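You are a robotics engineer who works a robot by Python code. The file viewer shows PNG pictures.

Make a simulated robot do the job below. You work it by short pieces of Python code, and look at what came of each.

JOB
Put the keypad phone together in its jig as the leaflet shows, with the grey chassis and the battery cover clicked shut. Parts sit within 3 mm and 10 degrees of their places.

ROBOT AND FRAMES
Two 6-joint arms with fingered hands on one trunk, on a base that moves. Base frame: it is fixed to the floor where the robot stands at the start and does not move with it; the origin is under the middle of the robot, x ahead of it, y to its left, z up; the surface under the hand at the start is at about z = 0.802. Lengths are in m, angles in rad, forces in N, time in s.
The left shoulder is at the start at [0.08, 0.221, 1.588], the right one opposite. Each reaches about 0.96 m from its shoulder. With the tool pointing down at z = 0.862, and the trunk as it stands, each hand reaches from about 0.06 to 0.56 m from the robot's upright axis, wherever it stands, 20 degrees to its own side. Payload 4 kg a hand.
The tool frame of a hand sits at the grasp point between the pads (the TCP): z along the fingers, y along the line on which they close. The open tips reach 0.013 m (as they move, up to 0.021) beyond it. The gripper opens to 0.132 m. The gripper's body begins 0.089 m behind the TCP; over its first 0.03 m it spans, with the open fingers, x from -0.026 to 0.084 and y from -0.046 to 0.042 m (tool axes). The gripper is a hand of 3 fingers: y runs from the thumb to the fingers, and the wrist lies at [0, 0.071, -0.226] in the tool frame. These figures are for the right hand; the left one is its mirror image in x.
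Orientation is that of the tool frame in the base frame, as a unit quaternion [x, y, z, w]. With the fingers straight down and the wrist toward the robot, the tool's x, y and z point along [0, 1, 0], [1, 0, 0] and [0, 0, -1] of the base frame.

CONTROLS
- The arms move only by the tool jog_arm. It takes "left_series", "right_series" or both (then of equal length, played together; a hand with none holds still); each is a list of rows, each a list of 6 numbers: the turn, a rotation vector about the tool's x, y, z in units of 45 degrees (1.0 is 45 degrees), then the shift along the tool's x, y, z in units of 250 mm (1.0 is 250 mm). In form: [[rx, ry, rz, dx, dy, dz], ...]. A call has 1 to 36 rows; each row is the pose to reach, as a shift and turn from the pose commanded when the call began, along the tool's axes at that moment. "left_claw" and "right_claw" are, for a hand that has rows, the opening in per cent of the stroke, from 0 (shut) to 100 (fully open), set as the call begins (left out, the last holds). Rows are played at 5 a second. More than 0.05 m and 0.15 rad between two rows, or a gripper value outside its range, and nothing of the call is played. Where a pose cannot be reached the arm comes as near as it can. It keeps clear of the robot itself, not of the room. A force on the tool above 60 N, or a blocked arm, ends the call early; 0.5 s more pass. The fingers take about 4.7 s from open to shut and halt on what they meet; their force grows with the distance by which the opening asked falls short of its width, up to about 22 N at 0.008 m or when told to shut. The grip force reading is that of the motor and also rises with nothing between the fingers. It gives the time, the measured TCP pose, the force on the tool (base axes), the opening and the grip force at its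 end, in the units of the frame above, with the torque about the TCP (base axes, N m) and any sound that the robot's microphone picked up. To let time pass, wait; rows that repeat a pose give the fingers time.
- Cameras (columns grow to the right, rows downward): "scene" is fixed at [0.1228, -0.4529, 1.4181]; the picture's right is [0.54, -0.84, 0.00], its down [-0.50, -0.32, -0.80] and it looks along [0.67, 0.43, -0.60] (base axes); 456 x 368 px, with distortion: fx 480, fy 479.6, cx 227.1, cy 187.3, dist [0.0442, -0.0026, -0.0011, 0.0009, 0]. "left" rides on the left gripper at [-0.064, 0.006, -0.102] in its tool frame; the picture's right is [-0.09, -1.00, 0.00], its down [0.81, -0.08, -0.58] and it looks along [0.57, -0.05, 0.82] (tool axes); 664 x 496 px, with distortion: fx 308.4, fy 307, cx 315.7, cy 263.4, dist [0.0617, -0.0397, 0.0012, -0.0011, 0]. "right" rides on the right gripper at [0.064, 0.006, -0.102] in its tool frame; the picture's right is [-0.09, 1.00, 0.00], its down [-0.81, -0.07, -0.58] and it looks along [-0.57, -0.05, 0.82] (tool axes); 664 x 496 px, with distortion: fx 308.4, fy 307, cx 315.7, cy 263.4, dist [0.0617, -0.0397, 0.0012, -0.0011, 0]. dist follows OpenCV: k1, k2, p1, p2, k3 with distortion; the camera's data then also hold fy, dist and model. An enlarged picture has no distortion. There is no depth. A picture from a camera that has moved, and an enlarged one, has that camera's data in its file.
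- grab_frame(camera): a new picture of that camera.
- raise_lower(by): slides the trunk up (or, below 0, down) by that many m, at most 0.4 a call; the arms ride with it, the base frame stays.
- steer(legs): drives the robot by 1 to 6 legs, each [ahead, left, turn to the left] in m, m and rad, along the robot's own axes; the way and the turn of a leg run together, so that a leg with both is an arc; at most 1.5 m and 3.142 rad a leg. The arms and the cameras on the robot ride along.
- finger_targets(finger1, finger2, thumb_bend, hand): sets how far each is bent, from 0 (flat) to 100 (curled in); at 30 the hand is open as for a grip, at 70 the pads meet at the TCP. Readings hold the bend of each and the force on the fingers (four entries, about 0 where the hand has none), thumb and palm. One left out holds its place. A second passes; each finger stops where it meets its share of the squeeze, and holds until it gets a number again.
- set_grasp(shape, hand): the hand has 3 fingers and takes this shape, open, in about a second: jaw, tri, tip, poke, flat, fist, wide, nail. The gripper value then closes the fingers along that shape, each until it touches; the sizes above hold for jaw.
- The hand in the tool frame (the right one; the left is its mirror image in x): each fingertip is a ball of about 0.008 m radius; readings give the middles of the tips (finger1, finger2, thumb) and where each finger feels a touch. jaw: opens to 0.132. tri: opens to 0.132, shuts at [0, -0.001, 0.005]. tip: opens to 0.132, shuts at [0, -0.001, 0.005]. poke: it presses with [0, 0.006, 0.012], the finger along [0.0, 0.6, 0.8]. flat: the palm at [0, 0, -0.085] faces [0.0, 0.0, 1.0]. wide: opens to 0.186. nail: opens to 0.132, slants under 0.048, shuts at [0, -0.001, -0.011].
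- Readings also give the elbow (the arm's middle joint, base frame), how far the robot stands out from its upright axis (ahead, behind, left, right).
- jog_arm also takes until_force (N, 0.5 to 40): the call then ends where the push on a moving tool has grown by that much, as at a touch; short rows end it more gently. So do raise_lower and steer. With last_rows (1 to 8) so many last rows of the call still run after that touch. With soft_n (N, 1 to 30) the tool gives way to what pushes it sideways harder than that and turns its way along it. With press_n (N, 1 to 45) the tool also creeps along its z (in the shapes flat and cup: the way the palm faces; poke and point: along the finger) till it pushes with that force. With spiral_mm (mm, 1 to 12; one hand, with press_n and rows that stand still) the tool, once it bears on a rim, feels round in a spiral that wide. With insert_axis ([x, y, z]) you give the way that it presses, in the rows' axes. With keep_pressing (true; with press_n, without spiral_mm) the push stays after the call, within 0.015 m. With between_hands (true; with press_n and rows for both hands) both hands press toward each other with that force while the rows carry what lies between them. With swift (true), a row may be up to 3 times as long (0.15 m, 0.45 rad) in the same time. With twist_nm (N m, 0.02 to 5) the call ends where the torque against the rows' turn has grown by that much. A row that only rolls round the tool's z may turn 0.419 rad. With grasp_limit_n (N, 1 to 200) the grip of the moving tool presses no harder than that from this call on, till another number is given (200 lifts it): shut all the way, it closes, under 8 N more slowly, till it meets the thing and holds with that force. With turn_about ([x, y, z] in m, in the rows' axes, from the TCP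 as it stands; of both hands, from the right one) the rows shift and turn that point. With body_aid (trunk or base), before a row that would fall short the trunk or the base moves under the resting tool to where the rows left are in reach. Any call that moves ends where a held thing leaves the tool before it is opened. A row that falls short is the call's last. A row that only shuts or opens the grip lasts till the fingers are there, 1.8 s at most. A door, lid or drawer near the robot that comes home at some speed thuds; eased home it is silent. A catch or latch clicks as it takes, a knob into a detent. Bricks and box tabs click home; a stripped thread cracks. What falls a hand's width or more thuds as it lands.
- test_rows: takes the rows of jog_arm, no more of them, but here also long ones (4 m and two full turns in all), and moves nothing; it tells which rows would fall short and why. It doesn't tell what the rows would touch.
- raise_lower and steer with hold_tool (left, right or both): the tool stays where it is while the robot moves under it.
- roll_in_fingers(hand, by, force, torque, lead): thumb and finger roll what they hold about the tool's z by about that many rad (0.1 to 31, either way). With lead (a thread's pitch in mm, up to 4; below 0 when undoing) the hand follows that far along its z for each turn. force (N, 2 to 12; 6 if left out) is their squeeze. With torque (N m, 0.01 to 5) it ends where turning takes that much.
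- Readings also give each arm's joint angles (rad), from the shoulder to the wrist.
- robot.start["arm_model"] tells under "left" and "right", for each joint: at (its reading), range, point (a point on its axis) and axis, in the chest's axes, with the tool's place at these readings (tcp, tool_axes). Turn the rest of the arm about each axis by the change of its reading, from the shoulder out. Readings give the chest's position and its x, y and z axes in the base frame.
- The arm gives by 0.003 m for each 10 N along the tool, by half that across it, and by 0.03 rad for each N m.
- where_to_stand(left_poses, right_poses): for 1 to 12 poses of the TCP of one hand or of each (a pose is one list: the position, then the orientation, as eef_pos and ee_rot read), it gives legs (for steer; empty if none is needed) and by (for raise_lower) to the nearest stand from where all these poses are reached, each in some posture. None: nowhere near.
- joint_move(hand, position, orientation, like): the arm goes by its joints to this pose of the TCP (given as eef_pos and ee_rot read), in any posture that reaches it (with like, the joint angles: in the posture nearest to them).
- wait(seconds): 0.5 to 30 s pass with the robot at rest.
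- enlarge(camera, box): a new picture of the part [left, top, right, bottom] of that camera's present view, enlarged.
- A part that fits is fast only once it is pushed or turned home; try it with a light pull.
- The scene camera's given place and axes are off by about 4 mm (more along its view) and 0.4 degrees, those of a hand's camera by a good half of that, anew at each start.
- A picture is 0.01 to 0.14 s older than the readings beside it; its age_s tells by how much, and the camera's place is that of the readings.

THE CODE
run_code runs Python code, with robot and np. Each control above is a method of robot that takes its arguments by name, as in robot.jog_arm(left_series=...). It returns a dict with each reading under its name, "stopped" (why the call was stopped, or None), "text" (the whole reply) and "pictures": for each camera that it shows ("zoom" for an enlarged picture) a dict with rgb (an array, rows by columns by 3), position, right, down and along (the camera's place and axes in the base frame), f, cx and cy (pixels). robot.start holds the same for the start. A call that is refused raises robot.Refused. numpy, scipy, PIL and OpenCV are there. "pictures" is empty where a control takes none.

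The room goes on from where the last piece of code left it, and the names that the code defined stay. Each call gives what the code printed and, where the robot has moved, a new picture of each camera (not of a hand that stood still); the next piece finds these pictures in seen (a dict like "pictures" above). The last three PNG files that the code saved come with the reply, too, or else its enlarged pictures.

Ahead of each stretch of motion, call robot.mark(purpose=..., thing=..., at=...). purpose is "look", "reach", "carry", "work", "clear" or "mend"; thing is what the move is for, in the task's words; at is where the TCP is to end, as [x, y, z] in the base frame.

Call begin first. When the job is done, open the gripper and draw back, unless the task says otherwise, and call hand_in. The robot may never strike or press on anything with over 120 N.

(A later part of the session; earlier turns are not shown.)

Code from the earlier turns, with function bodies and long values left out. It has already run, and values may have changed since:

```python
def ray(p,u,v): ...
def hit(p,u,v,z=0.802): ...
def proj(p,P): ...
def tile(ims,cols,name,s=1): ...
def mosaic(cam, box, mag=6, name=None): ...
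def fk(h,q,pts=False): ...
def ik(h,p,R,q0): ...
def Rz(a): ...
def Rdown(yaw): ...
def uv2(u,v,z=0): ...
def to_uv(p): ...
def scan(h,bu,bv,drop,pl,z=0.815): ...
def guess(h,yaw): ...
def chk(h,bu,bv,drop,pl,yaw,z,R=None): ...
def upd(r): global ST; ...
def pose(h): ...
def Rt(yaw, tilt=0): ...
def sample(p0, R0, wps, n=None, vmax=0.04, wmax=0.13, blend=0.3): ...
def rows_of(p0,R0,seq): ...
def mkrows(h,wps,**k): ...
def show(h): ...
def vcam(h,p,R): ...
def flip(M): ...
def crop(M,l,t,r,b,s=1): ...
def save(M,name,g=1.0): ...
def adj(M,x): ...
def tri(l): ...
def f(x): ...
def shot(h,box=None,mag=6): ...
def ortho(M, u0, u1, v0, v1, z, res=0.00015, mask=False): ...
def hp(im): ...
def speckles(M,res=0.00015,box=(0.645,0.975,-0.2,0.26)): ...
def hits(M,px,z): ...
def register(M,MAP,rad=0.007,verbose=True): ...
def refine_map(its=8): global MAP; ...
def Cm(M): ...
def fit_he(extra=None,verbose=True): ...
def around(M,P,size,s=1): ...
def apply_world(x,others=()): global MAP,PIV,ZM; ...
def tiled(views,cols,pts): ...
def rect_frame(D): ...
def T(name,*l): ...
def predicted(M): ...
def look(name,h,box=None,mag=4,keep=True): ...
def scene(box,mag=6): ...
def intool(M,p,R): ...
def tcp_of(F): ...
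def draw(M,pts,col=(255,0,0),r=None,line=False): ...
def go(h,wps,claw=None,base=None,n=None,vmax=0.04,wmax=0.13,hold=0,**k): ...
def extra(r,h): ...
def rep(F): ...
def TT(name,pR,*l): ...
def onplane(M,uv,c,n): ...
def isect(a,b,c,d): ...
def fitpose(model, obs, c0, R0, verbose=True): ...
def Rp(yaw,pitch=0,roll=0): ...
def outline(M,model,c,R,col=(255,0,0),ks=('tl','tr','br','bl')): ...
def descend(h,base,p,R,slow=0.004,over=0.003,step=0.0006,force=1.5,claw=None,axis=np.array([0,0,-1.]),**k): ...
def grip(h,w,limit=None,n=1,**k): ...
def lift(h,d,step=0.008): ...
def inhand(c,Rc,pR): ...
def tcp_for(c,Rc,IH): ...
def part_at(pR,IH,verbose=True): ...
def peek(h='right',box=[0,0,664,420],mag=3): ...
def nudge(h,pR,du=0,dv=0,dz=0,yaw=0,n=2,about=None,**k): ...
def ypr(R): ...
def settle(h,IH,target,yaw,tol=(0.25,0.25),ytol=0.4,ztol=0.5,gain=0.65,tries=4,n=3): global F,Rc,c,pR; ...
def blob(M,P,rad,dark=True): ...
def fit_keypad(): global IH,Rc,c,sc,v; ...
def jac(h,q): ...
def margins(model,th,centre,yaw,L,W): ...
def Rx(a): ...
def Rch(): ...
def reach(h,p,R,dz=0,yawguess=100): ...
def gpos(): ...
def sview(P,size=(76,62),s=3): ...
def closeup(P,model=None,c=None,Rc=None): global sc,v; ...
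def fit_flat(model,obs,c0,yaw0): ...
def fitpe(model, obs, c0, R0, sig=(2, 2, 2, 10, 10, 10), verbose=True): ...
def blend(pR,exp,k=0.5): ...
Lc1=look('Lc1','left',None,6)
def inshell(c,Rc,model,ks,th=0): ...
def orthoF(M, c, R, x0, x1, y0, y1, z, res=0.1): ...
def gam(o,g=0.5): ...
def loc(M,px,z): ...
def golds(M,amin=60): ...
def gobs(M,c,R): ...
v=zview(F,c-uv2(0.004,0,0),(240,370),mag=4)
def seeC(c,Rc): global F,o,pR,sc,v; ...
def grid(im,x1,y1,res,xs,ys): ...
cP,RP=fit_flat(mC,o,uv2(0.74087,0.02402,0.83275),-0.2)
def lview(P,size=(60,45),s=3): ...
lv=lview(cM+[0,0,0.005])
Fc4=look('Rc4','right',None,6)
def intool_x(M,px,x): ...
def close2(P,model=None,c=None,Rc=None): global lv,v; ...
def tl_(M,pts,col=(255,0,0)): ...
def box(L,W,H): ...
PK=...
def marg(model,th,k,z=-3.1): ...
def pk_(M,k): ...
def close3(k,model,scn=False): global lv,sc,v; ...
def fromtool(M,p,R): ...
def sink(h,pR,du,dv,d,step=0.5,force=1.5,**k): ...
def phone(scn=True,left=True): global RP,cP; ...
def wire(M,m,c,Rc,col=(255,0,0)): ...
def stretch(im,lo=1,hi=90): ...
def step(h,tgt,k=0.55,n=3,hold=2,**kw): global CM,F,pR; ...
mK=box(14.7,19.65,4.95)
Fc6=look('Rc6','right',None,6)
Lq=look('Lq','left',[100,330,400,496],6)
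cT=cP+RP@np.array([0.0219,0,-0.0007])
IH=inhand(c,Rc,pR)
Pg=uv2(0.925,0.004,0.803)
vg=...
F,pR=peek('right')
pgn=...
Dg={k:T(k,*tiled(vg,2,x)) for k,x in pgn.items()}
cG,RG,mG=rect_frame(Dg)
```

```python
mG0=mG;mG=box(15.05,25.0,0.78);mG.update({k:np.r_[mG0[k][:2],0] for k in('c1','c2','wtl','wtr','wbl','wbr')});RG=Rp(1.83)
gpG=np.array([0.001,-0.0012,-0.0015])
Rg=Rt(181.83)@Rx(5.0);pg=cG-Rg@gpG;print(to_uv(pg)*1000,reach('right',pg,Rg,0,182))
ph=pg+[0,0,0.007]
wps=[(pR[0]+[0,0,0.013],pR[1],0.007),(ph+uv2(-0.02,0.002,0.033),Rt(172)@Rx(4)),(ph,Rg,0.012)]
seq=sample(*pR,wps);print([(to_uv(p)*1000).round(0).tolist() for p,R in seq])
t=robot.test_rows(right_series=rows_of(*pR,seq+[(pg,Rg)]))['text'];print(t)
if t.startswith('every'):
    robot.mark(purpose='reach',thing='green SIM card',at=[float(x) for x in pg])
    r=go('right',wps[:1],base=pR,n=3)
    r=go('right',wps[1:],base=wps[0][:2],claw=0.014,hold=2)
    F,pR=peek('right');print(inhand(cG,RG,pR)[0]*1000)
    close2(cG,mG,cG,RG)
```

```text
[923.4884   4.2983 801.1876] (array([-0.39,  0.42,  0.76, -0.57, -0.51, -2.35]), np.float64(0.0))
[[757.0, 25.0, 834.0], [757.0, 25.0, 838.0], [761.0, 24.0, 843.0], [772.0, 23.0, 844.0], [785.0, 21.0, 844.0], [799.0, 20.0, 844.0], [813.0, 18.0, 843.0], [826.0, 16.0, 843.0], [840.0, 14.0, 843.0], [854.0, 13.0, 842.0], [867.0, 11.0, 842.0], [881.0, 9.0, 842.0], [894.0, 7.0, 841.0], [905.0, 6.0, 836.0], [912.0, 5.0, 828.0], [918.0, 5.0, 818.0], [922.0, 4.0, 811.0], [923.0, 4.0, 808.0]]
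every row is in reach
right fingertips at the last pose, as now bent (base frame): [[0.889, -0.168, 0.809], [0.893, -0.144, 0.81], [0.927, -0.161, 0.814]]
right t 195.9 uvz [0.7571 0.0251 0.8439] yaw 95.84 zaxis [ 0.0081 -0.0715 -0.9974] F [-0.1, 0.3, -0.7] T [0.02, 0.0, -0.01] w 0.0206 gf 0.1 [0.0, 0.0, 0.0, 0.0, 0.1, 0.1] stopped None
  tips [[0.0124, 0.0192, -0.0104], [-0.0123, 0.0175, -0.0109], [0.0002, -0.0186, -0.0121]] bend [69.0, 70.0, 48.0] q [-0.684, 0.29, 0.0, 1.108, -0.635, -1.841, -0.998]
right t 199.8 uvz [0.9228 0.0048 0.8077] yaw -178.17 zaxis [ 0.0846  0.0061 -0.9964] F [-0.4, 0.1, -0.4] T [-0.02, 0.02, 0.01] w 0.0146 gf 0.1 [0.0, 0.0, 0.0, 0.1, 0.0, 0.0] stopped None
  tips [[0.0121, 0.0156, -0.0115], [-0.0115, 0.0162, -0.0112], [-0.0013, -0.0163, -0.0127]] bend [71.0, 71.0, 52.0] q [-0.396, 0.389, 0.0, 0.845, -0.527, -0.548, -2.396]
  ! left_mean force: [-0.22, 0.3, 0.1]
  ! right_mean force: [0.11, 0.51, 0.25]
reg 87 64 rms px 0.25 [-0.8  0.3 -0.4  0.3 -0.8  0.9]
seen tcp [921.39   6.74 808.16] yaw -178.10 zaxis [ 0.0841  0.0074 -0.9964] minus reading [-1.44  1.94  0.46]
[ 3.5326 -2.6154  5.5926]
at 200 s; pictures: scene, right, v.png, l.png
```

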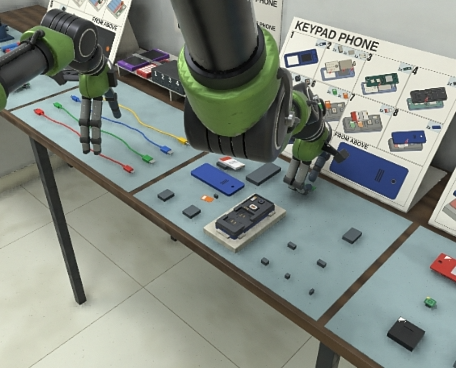

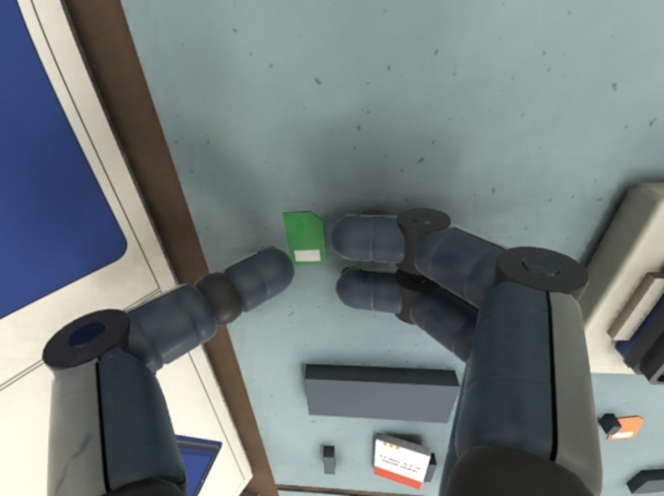

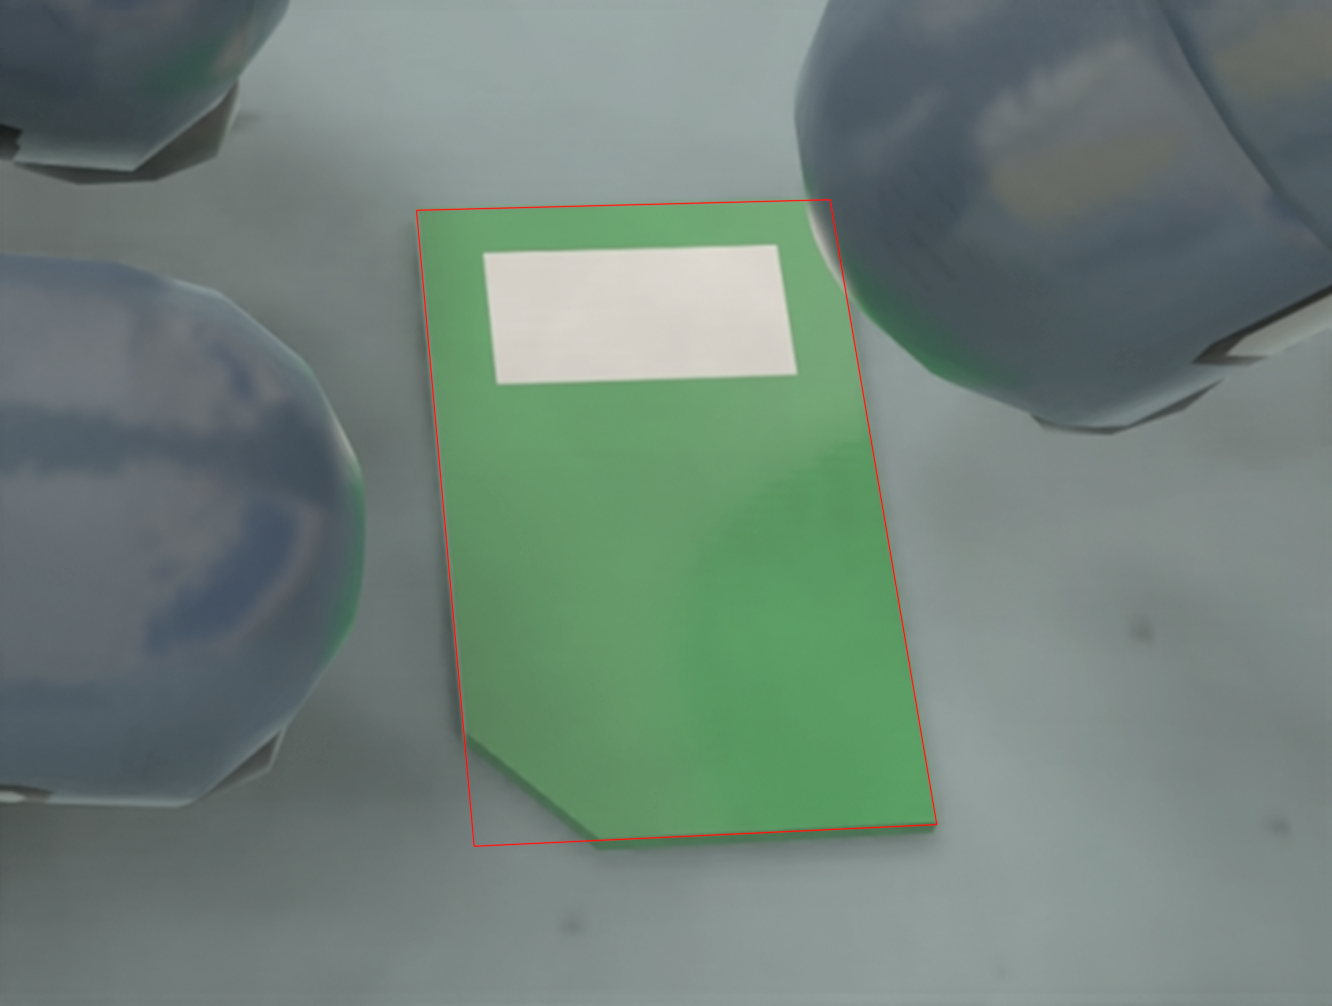

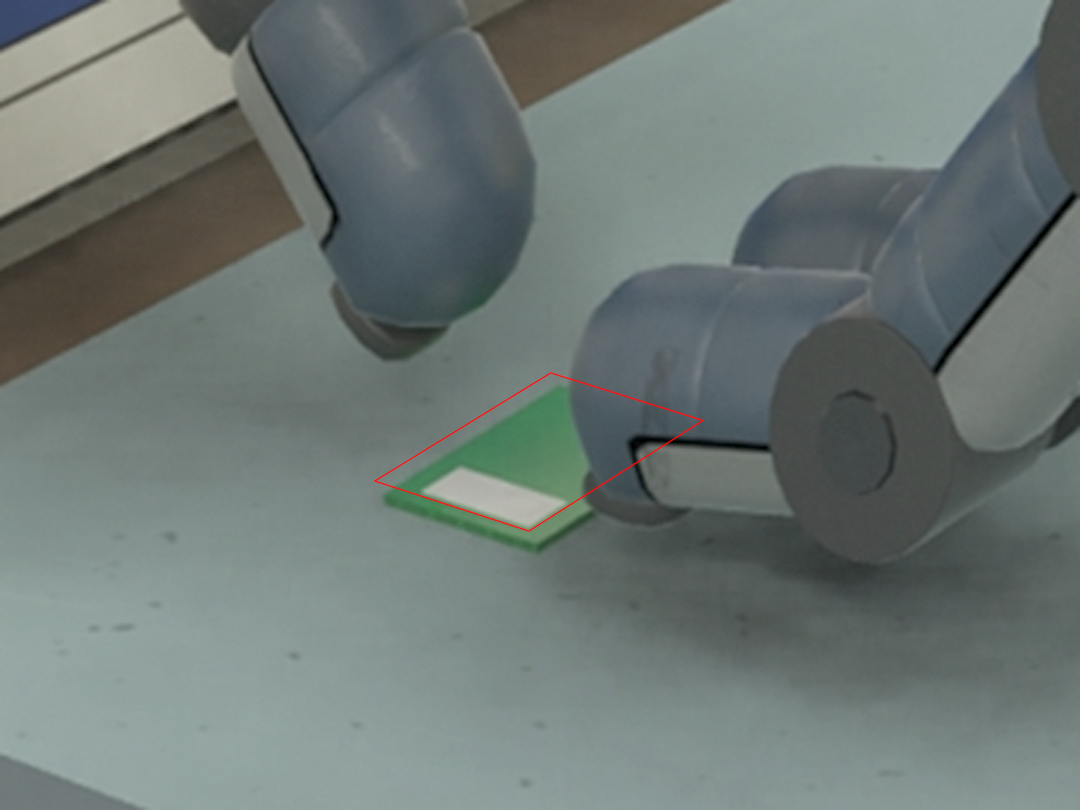

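```python
def relq():
    global Lq
    Lq=look('Lq','left',[100,330,400,496],6)
CM=blend(pR,(ph,Rg),0.15)
r=descend('right',CM,pg,Rg,slow=0.002,over=0.002,step=0.0006,force=2.5)
F,pR=peek('right');print(inhand(cG,RG,pR)[0]*1000);relq()
close2(cG,mG,cG,RG)
```

```text
right t 202.5 uvz [0.9246 0.0035 0.8003] yaw -178.32 zaxis [ 0.0852  0.0003 -0.9964] F [-0.6, -0.2, 1.7] T [-0.01, 0.02, -0.01] w 0.0136 gf 0.0 [1.0, 0.8, 0.0, 0.1, 0.0, 0.0] stopped stopped in row 10 (right hand): the force on the tool changed by as much as was asked; the commanded pose now lies on the row's line, as far along as the tool got
  tips [[0.0121, 0.0156, -0.0115], [-0.0122, 0.0151, -0.0118], [-0.0013, -0.0163, -0.0127]] bend [71.0, 71.0, 52.0] q [-0.393, 0.408, 0.0, 0.791, -0.565, -0.518, -2.363]
  ! right_touch: [[0.0114, 0.0161, -0.0029], [-0.0121, 0.0151, -0.0033], -]
  ! stopped in row 10 (right hand): the force on the tool changed by as much as was asked; the commanded pose now lies on the row's line, as far along as the tool got
reg 77 59 rms px 0.29 [-1.3 -0.7  0.6 -1.2 -0.6  1.7]
seen tcp [923.78   3.95 801.45] yaw -178.08 zaxis [ 0.0877 -0.0001 -0.9961] minus reading [-0.82  0.46  1.15]
[ 0.6453 -0.8982 -1.2572]
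reg 226 184 rms px 0.17 [ 0.1 -1.2  0.8  0.1  0.6  1.9]
at 202 s; pictures: scene, right, v.png, l.png
```

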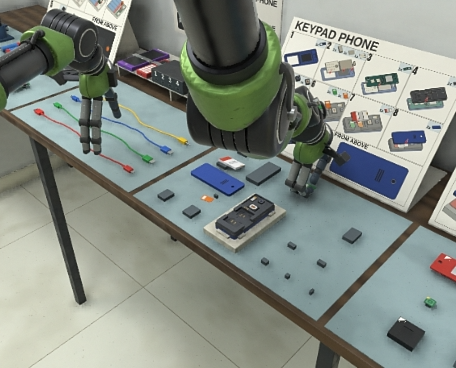

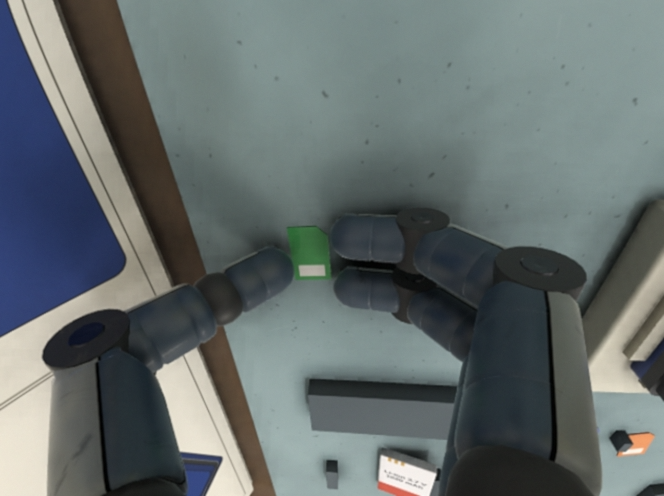

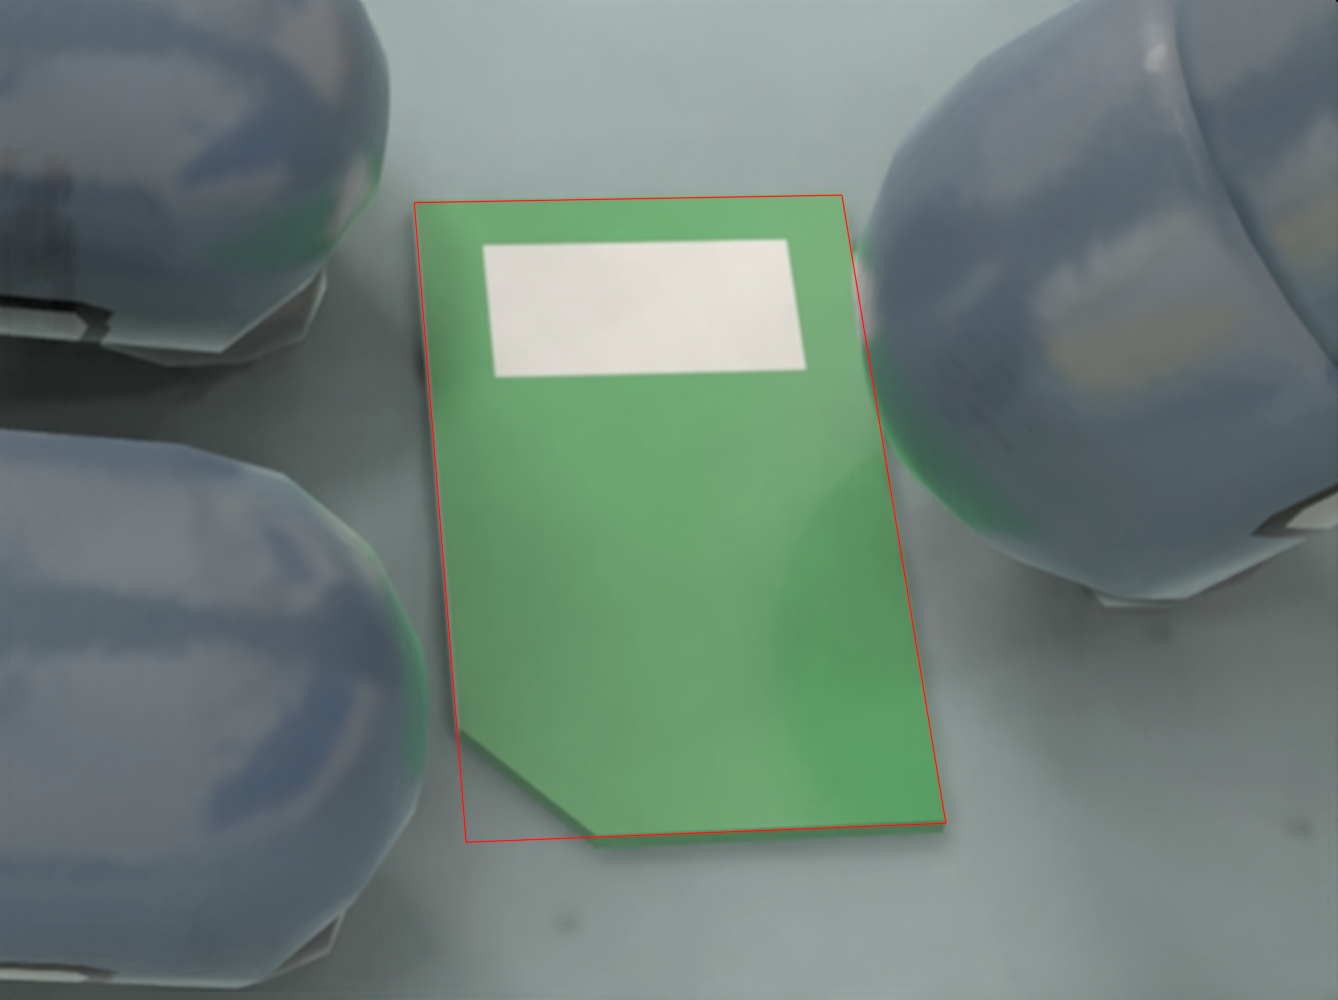

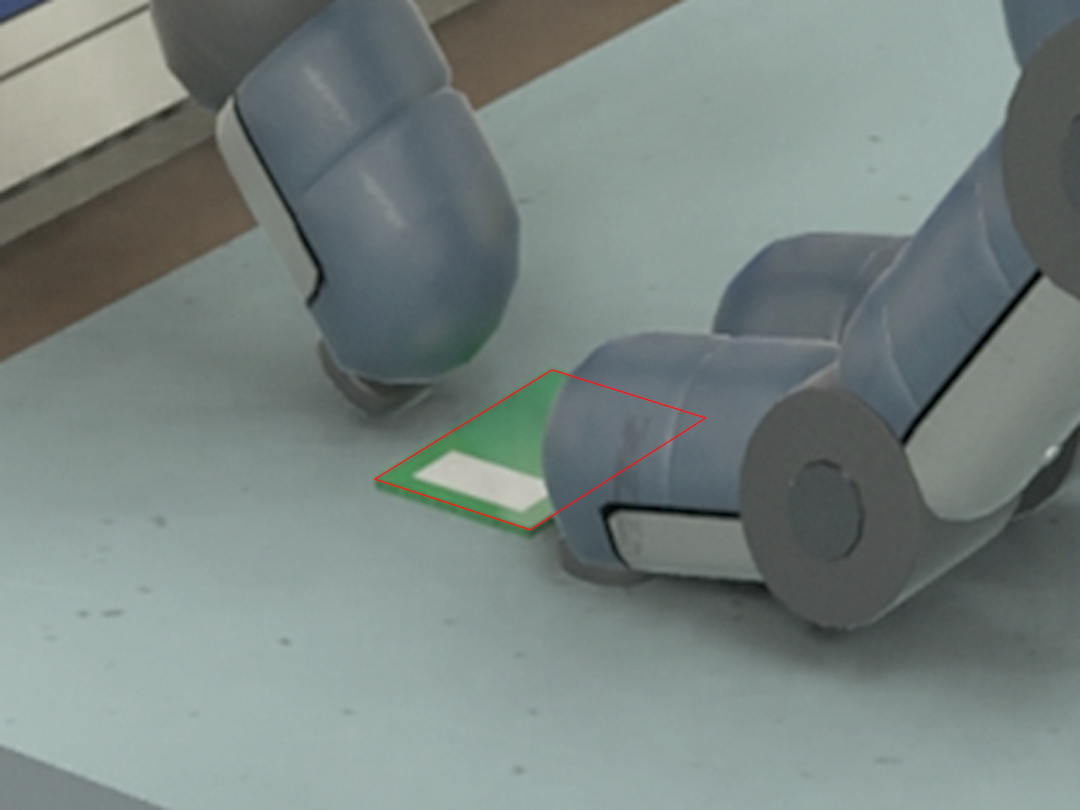

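```python
def rollabout(pR,deg,pt):
    R=pR[1]@Rx(deg);return pR[0]+pR[1]@pt-R@pt,R
t_=rollabout(pR,-3.0,np.array([0,0.0156,-0.0019]))
r=go('right',[(t_[0]+uv2(0,0.0003,-0.0002),t_[1])],base=pR,n=3,hold=2)
F,pR=peek('right');print(inhand(cG,RG,pR)[0]*1000)
close2(cG,mG,cG,RG)
Pn=pR[0];l1=lview(Pn,(36,22),6);save(l1,'l1.png',0.7)
```

```text
right t 203.6 uvz [0.9253 0.0024 0.8011] yaw -178.24 zaxis [ 0.0397  0.0013 -0.9992] F [-1.3, 0.3, 2.6] T [0.01, 0.01, -0.02] w 0.0142 gf 0.0 [0.3, 0.3, 0.0, 0.1, 2.0, 0.0] stopped None
  tips [[0.0121, 0.0156, -0.0115], [-0.0122, 0.0151, -0.0118], [-0.0013, -0.0163, -0.0127]] bend [71.0, 71.0, 52.0] q [-0.384, 0.447, 0.0, 0.738, -0.499, -0.539, -2.423]
  ! left_mean force: [-0.15, -0.17, 0.22]
  ! right_mean force: [-0.16, -0.43, 3.83]
  ! right_touch: [[0.0126, 0.0148, -0.0029], -, [-0.0002, -0.014, -0.0018]]
reg 80 57 rms px 0.31 [-2.1  0.3 -0.   0.2 -0.6 -0.3]
seen tcp [924.12   4.04 800.63] yaw -178.10 zaxis [ 0.0382  0.0007 -0.9993] minus reading [-1.18  1.65 -0.47]
[ 0.725  -0.5249 -2.1425]
at 204 s; pictures: scene, v.png, l.png, l1.png
```

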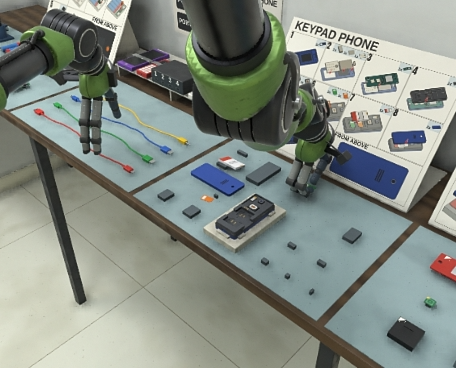

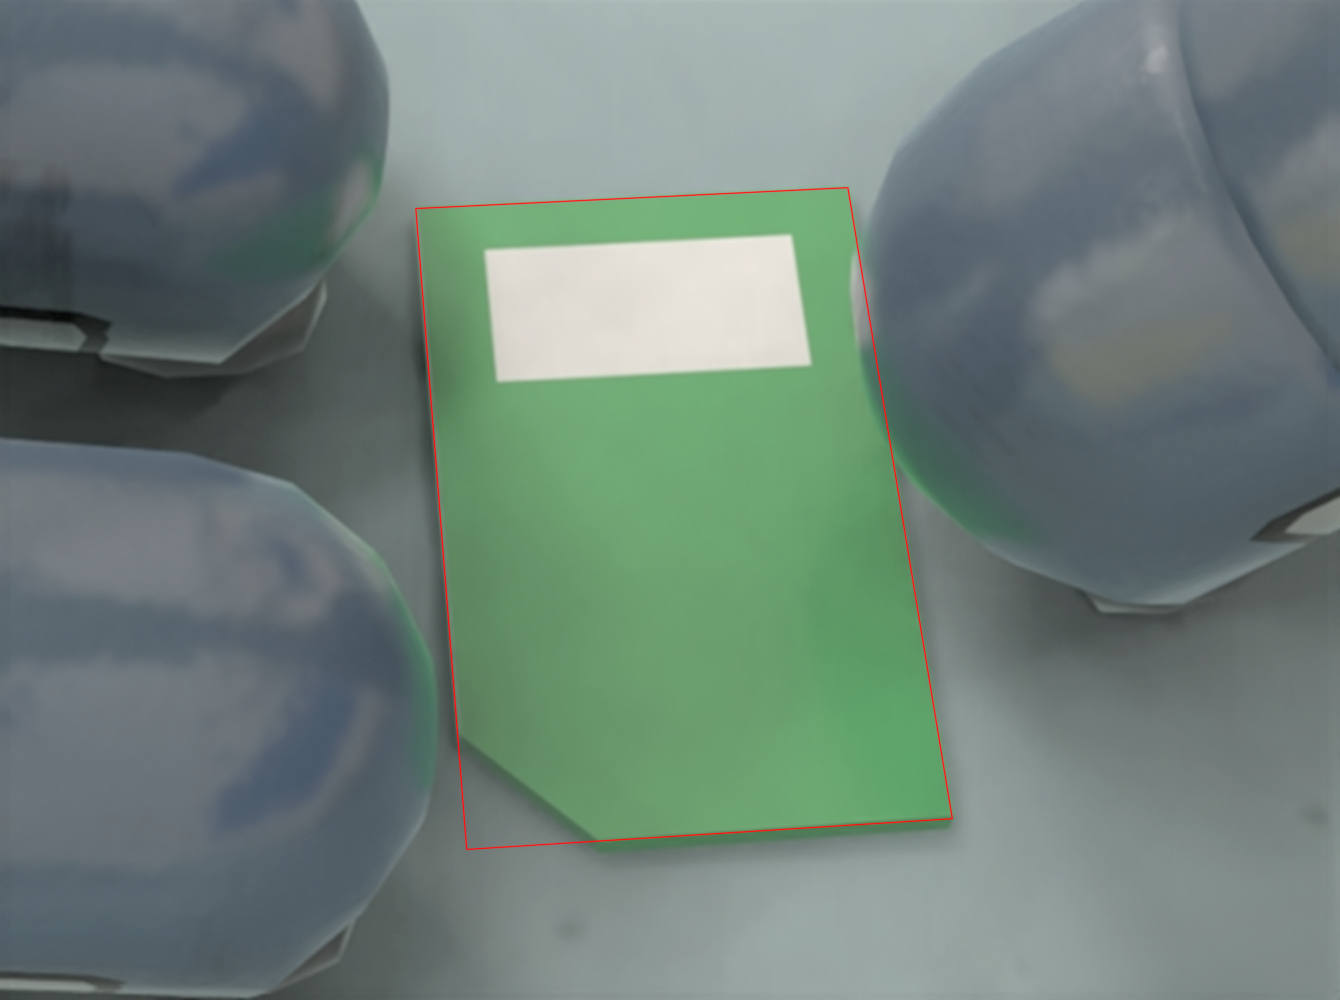

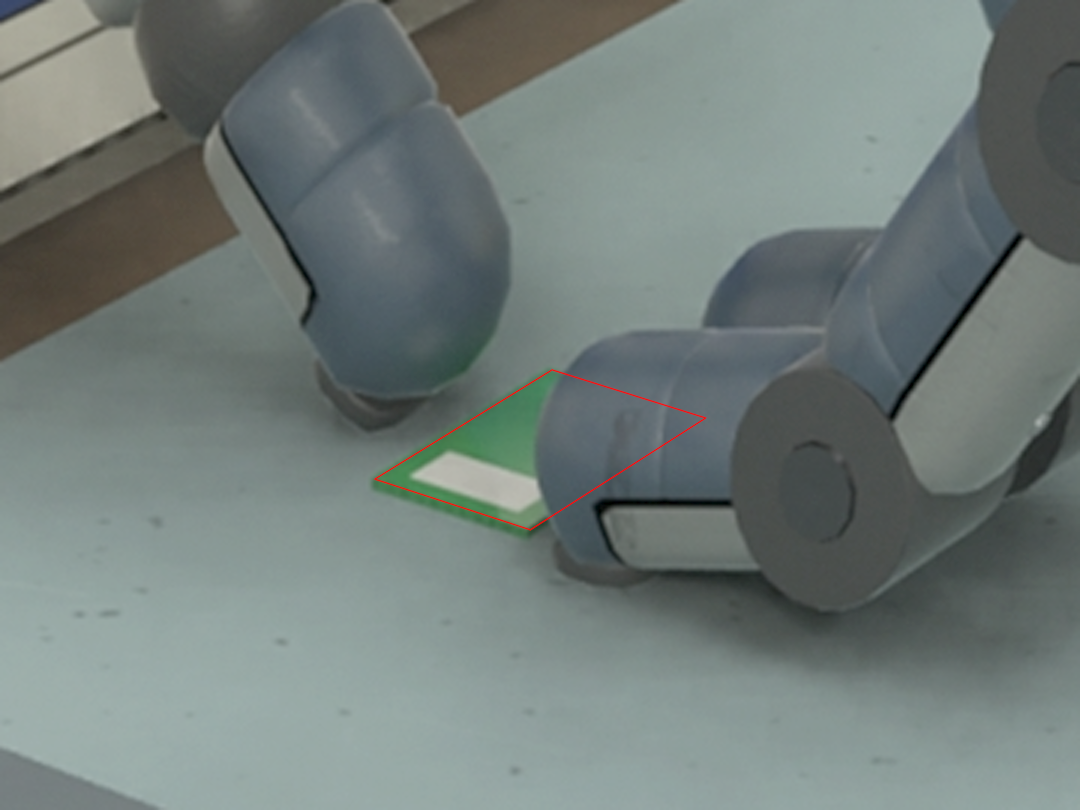

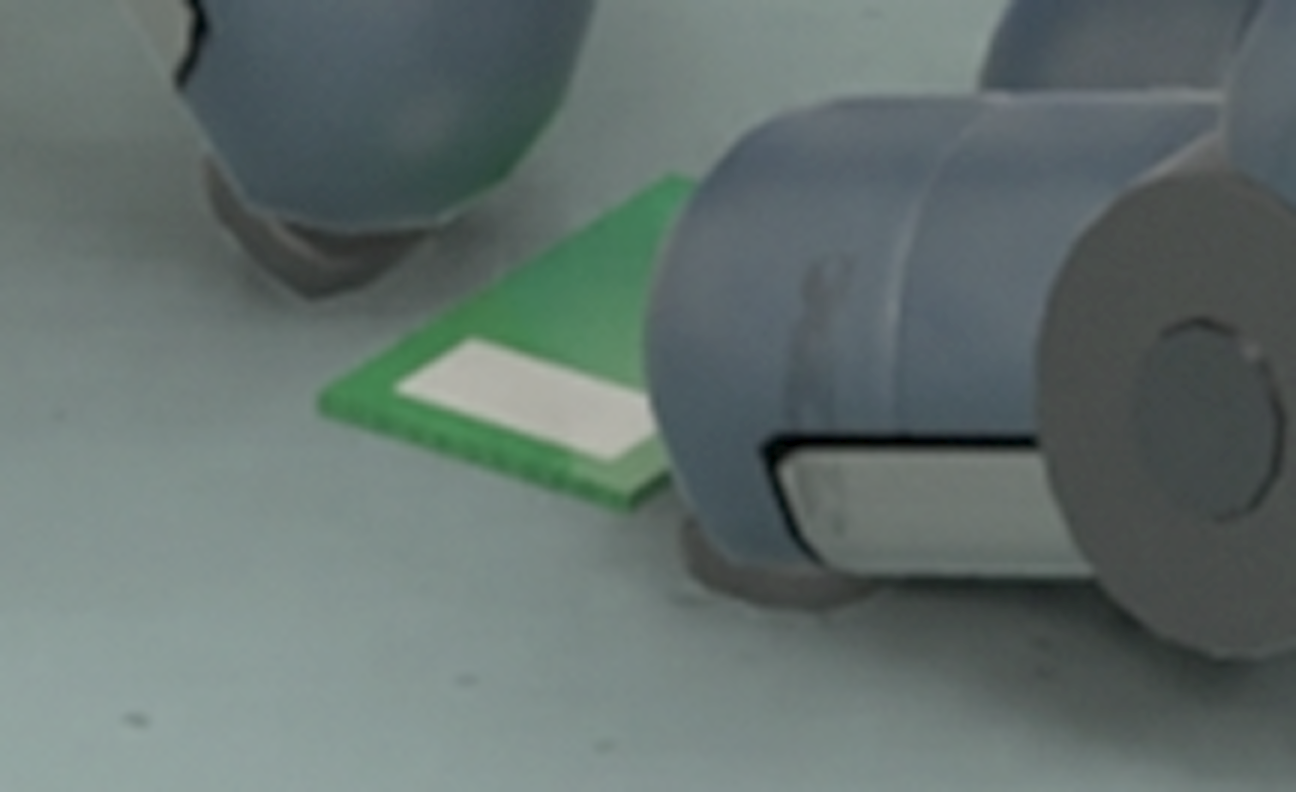

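```python
r=grip('right',0,4,n=7,press_n=3)
F,pR=peek('right');print(inhand(cG,RG,pR)[0]*1000)
close2(cG,mG,cG,RG)
```

```text
right t 205.5 uvz [0.9256 0.0023 0.8012] yaw -178.24 zaxis [ 0.0397  0.0013 -0.9992] F [0.1, -0.2, 2.9] T [0.02, 0.02, 0.0] w 0.0057 gf 4.5 [2.4, 2.3, 0.0, 0.0, 5.4, 0.1] stopped None
  tips [[0.0123, 0.0114, -0.0108], [-0.0122, 0.0106, -0.0114], [0.0001, -0.012, -0.012]] bend [73.0, 73.0, 56.0] q [-0.382, 0.447, 0.0, 0.738, -0.497, -0.538, -2.424]
  ! left_mean force: [0.02, 0.0, 0.06]
  ! right_mean force: [-0.35, 0.06, 3.47]
  ! right_touch: [[0.0073, 0.0058, -0.0034], [-0.0094, 0.0055, -0.0035], [-0.0009, -0.0092, -0.0015]]
reg 85 61 rms px 0.36 [-2.1  0.3 -0.   0.2 -0.5 -0.1]
seen tcp [924.44   4.02 800.74] yaw -178.07 zaxis [ 0.0381  0.001  -0.9993] minus reading [-1.17  1.67 -0.46]
[ 0.6893 -0.1962 -2.0363]
at 206 s; pictures: scene, right, v.png, l.png
```

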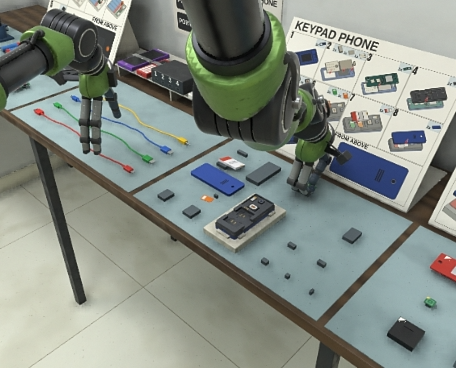

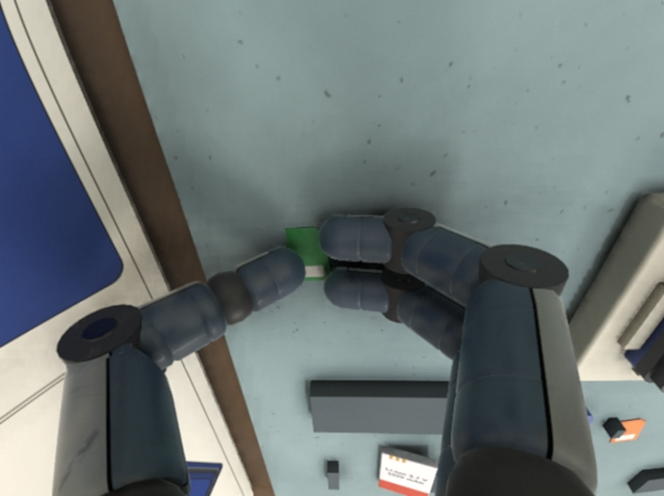

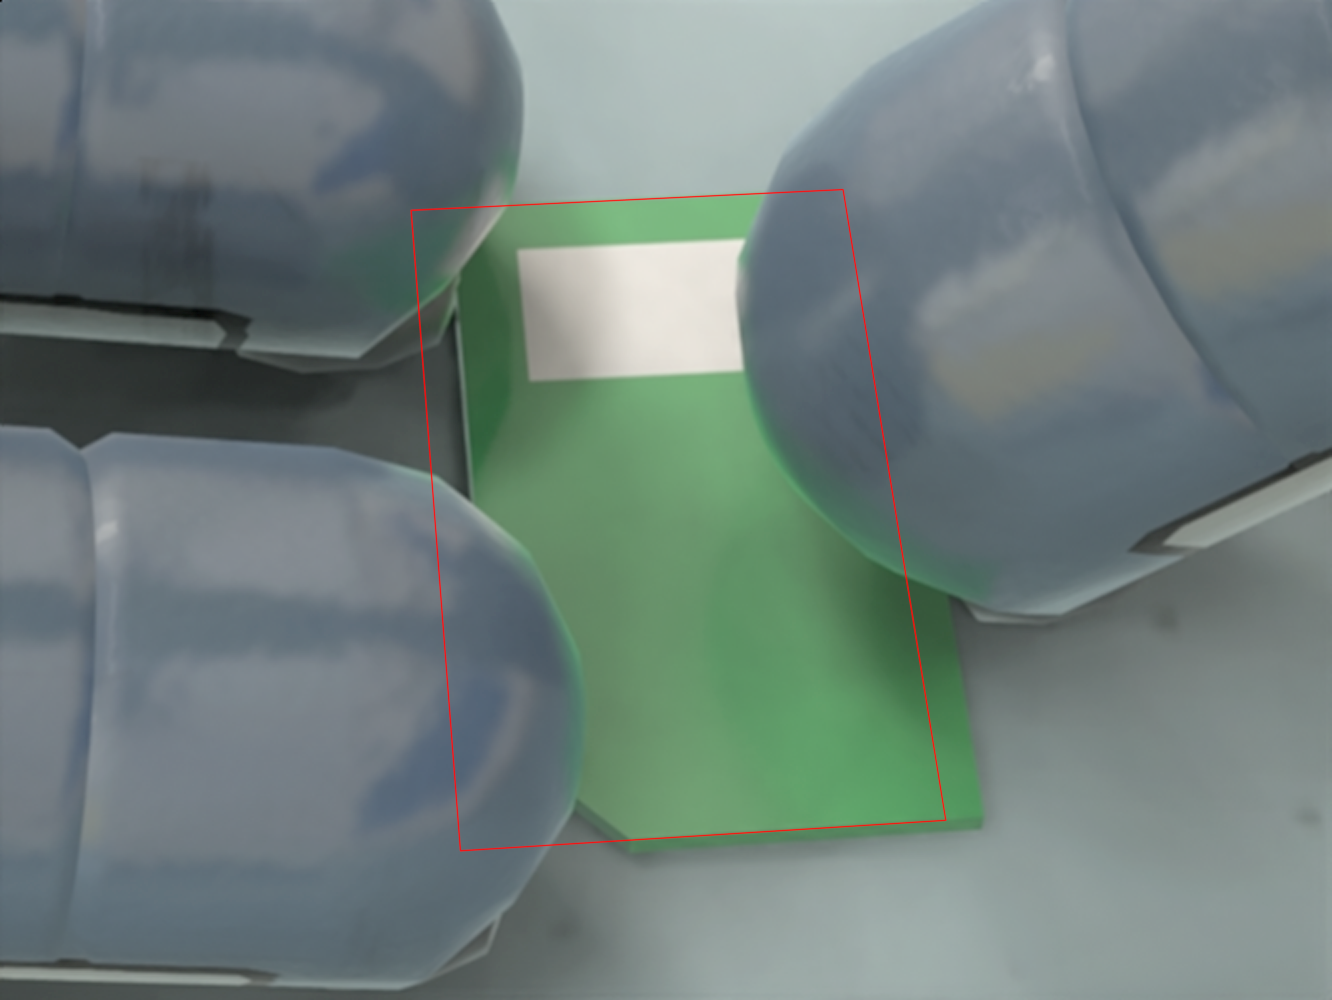

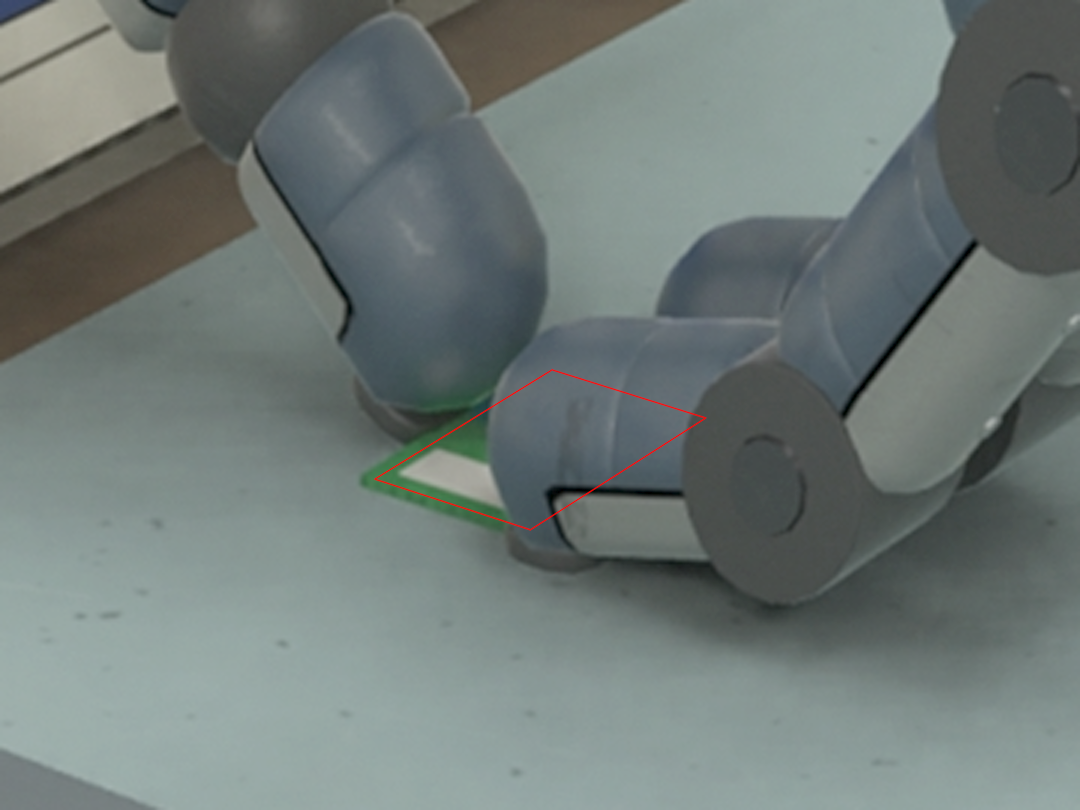

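```python
IH=inhand(cG+uv2(0.0013,0,0),RG,pR)
cT=cP+RP@np.array([-0.03288,0,-0.0059])
robot.mark(purpose='carry',thing='green SIM card',at=[float(x) for x in tcp_for(cT,RP,IH)[0]])
r=lift('right',0.011)
F,pR=peek('right');c,Rc=part_at(pR,IH)
close2(c,mG,c,Rc)
```

```text
right t 206.6 uvz [0.9242 0.003  0.8099] yaw -178.24 zaxis [ 0.0369  0.001  -0.9993] F [0.1, 0.3, 0.6] T [-0.01, -0.02, 0.03] w 0.0056 gf 4.5 [1.3, 2.1, 0.1, 0.1, 3.4, 0.1] stopped None
  tips [[0.0123, 0.0114, -0.0108], [-0.0114, 0.0109, -0.0098], [0.0001, -0.012, -0.012]] bend [73.0, 73.0, 56.0] q [-0.384, 0.419, 0.0, 0.819, -0.461, -0.585, -2.468]
  ! right_touch: [[0.0078, 0.0055, -0.0029], [-0.0083, 0.005, -0.0029], [-0.0023, -0.0098, -0.0022]]
reg 85 68 rms px 0.27 [-1.2  1.1 -0.1  1.3 -0.7  1.1]
seen tcp [923.17   4.04 811.08] yaw -178.07 zaxis [ 0.0375  0.0012 -0.9993] minus reading [-1.01  1.03  1.18]
part [924.61   3.35 813.12] ypr [1.83 0.03 0.02]
at 207 s; pictures: scene, right, v.png, l.png
```

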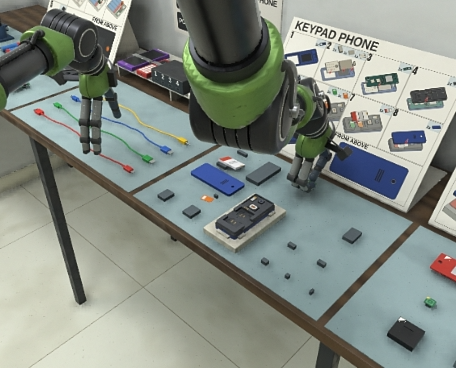

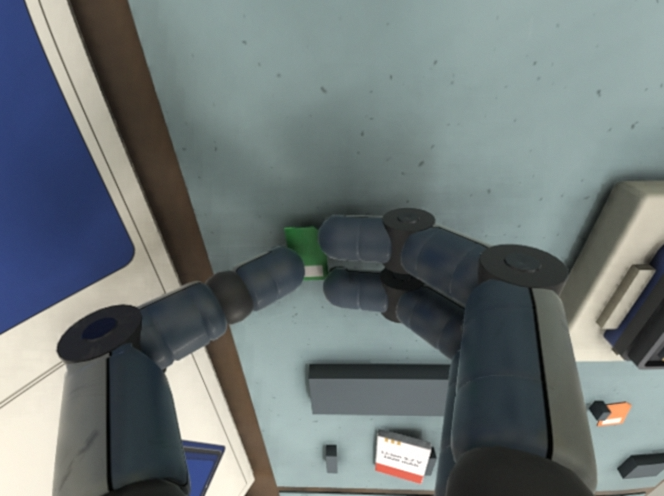

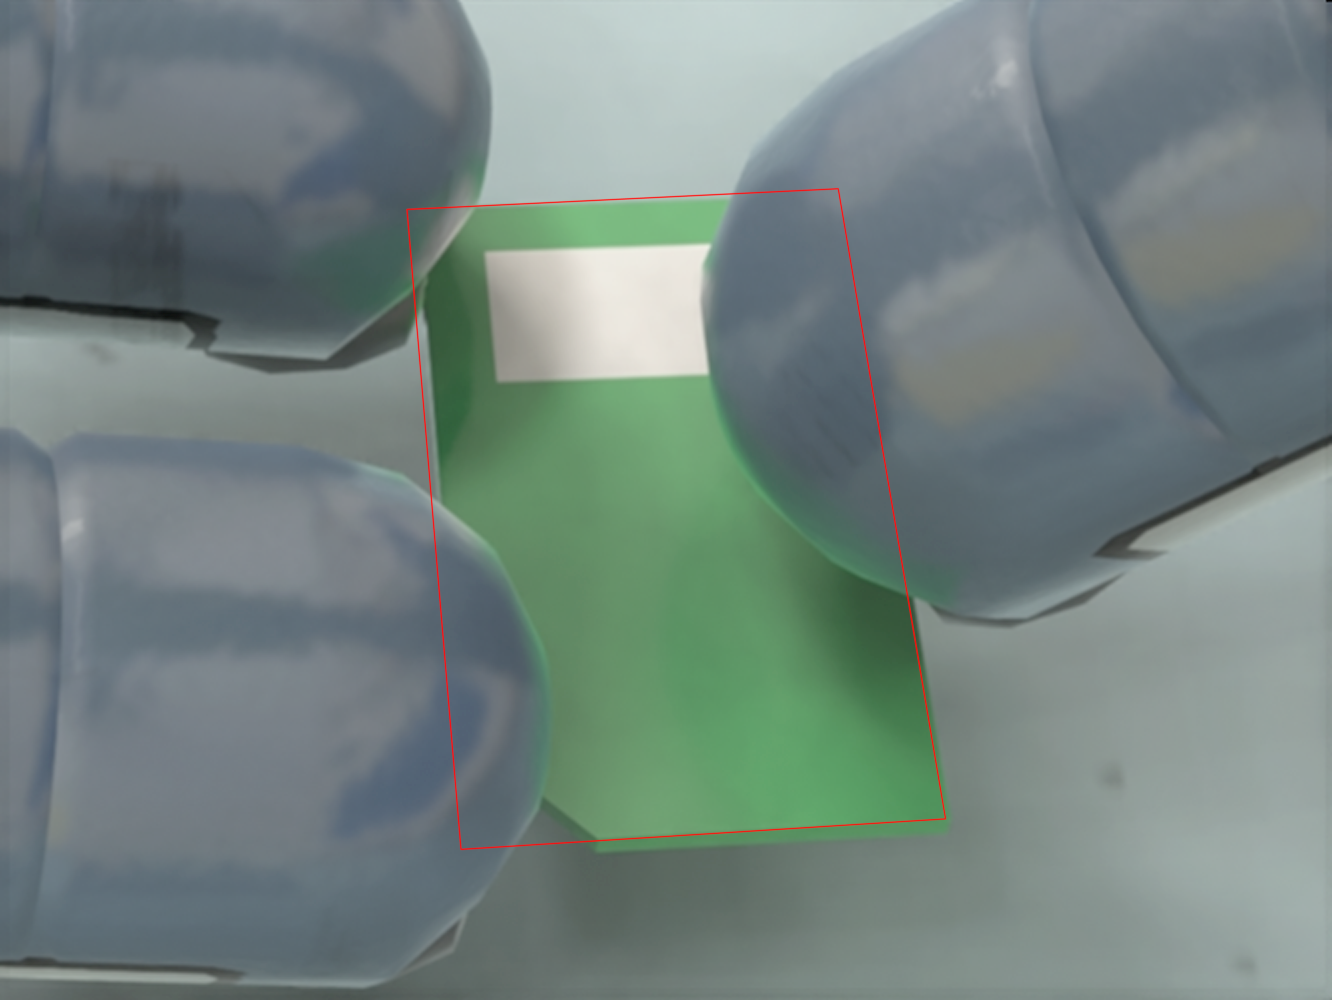

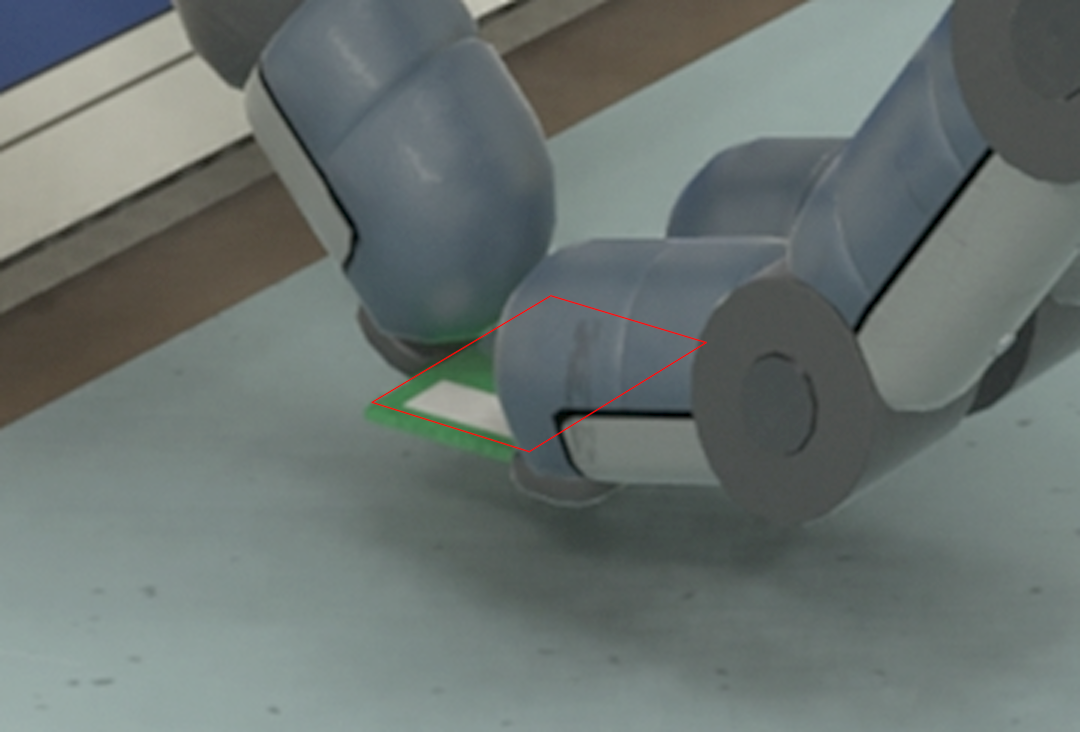

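```python
import inspect
print(pR); print(IH); print(c,ypr(Rc)); print(cT,cP,ypr(RP)); print(PK); print(mG)
```

```text
(array([ 0.9093, -0.1595,  0.8111]), array([[-0.1438, -0.9889,  0.0372],
       [-0.9896,  0.1437, -0.0054],
       [ 0.    , -0.0376, -0.9993]]))
(array([ 0.0007, -0.0015, -0.002 ]), array([[ 0.0018, -1.    ,  0.0003],
       [-0.9993, -0.0018, -0.0381],
       [ 0.0381, -0.0003, -0.9993]]))
[ 0.9106 -0.1604  0.8131] [1.8344 0.0309 0.0164]
[ 0.701  -0.1016  0.8268] [ 0.7334 -0.1073  0.8327] [0.1701 0.     0.    ]
{'mo': (41.76, 15.94, 14.6, 6.83), 'cm': (45.76, 0, 10.67, 10.75), 'sp': (21.9, 0, 15.6, 20.7), 's1': (-6.96, 0, 15.72, 25.85), 's2': (-32.88, 0, 15.72, 25.8), 'bb': (-19.91, -0.06, 53.5, 34.55)}
{'tl': array([0.0075, 0.0125, 0.    ]), 'ztl': array([ 0.0075,  0.0125, -0.0008]), 'tr': array([ 0.0075, -0.0125,  0.    ]), 'ztr': array([ 0.0075, -0.0125, -0.0008]), 'bl': array([-0.0075,  0.0125,  0.    ]), 'zbl': array([-0.0075,  0.0125, -0.0008]), 'br': array([-0.0075, -0.0125,  0.    ]), 'zbr': array([-0.0075, -0.0125, -0.0008]), 'c1': array([-0.0074, -0.0085,  0.    ]), 'c2': array([-0.0035, -0.0125,  0.    ]), 'wtl': array([0.0054, 0.0105, 0.    ]), 'wtr': array([0.0054, 0.005 , 0.    ]), 'wbl': array([-0.0052,  0.0105,  0.    ]), 'wbr': array([-0.0053,  0.005 ,  0.    ])}
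at 207 s; pictures: none, as the robot has not moved
```

```python
c,Rc=fitpe(mG,[('wbl',v,(485,252)),('wbr',v,(497,383)),('c2',v,(596,840)),('tr',v,(947,821)),('tl',lv,(364,407)),('wtl',lv,(404,404)),('wtr',lv,(444,380))],c,Rc,sig=(1,1,1,3,3,3))
save(outline(v,mG,c,Rc),'v.png',0.7);save(outline(lv,mG,c,Rc),'l.png',0.7)
lp=lview(cP+RP@np.array([-0.02,0,-0.005]));save(pk_(pk_(lp,'s1'),'s2') if False else lp,'p.png',0.9)
```

```text
fit [924.85   3.51 812.79] ypr [ 1.32  0.23 -0.1 ] rms 1.0 max 3.0
at 207 s; pictures: v.png, l.png, p.png
```

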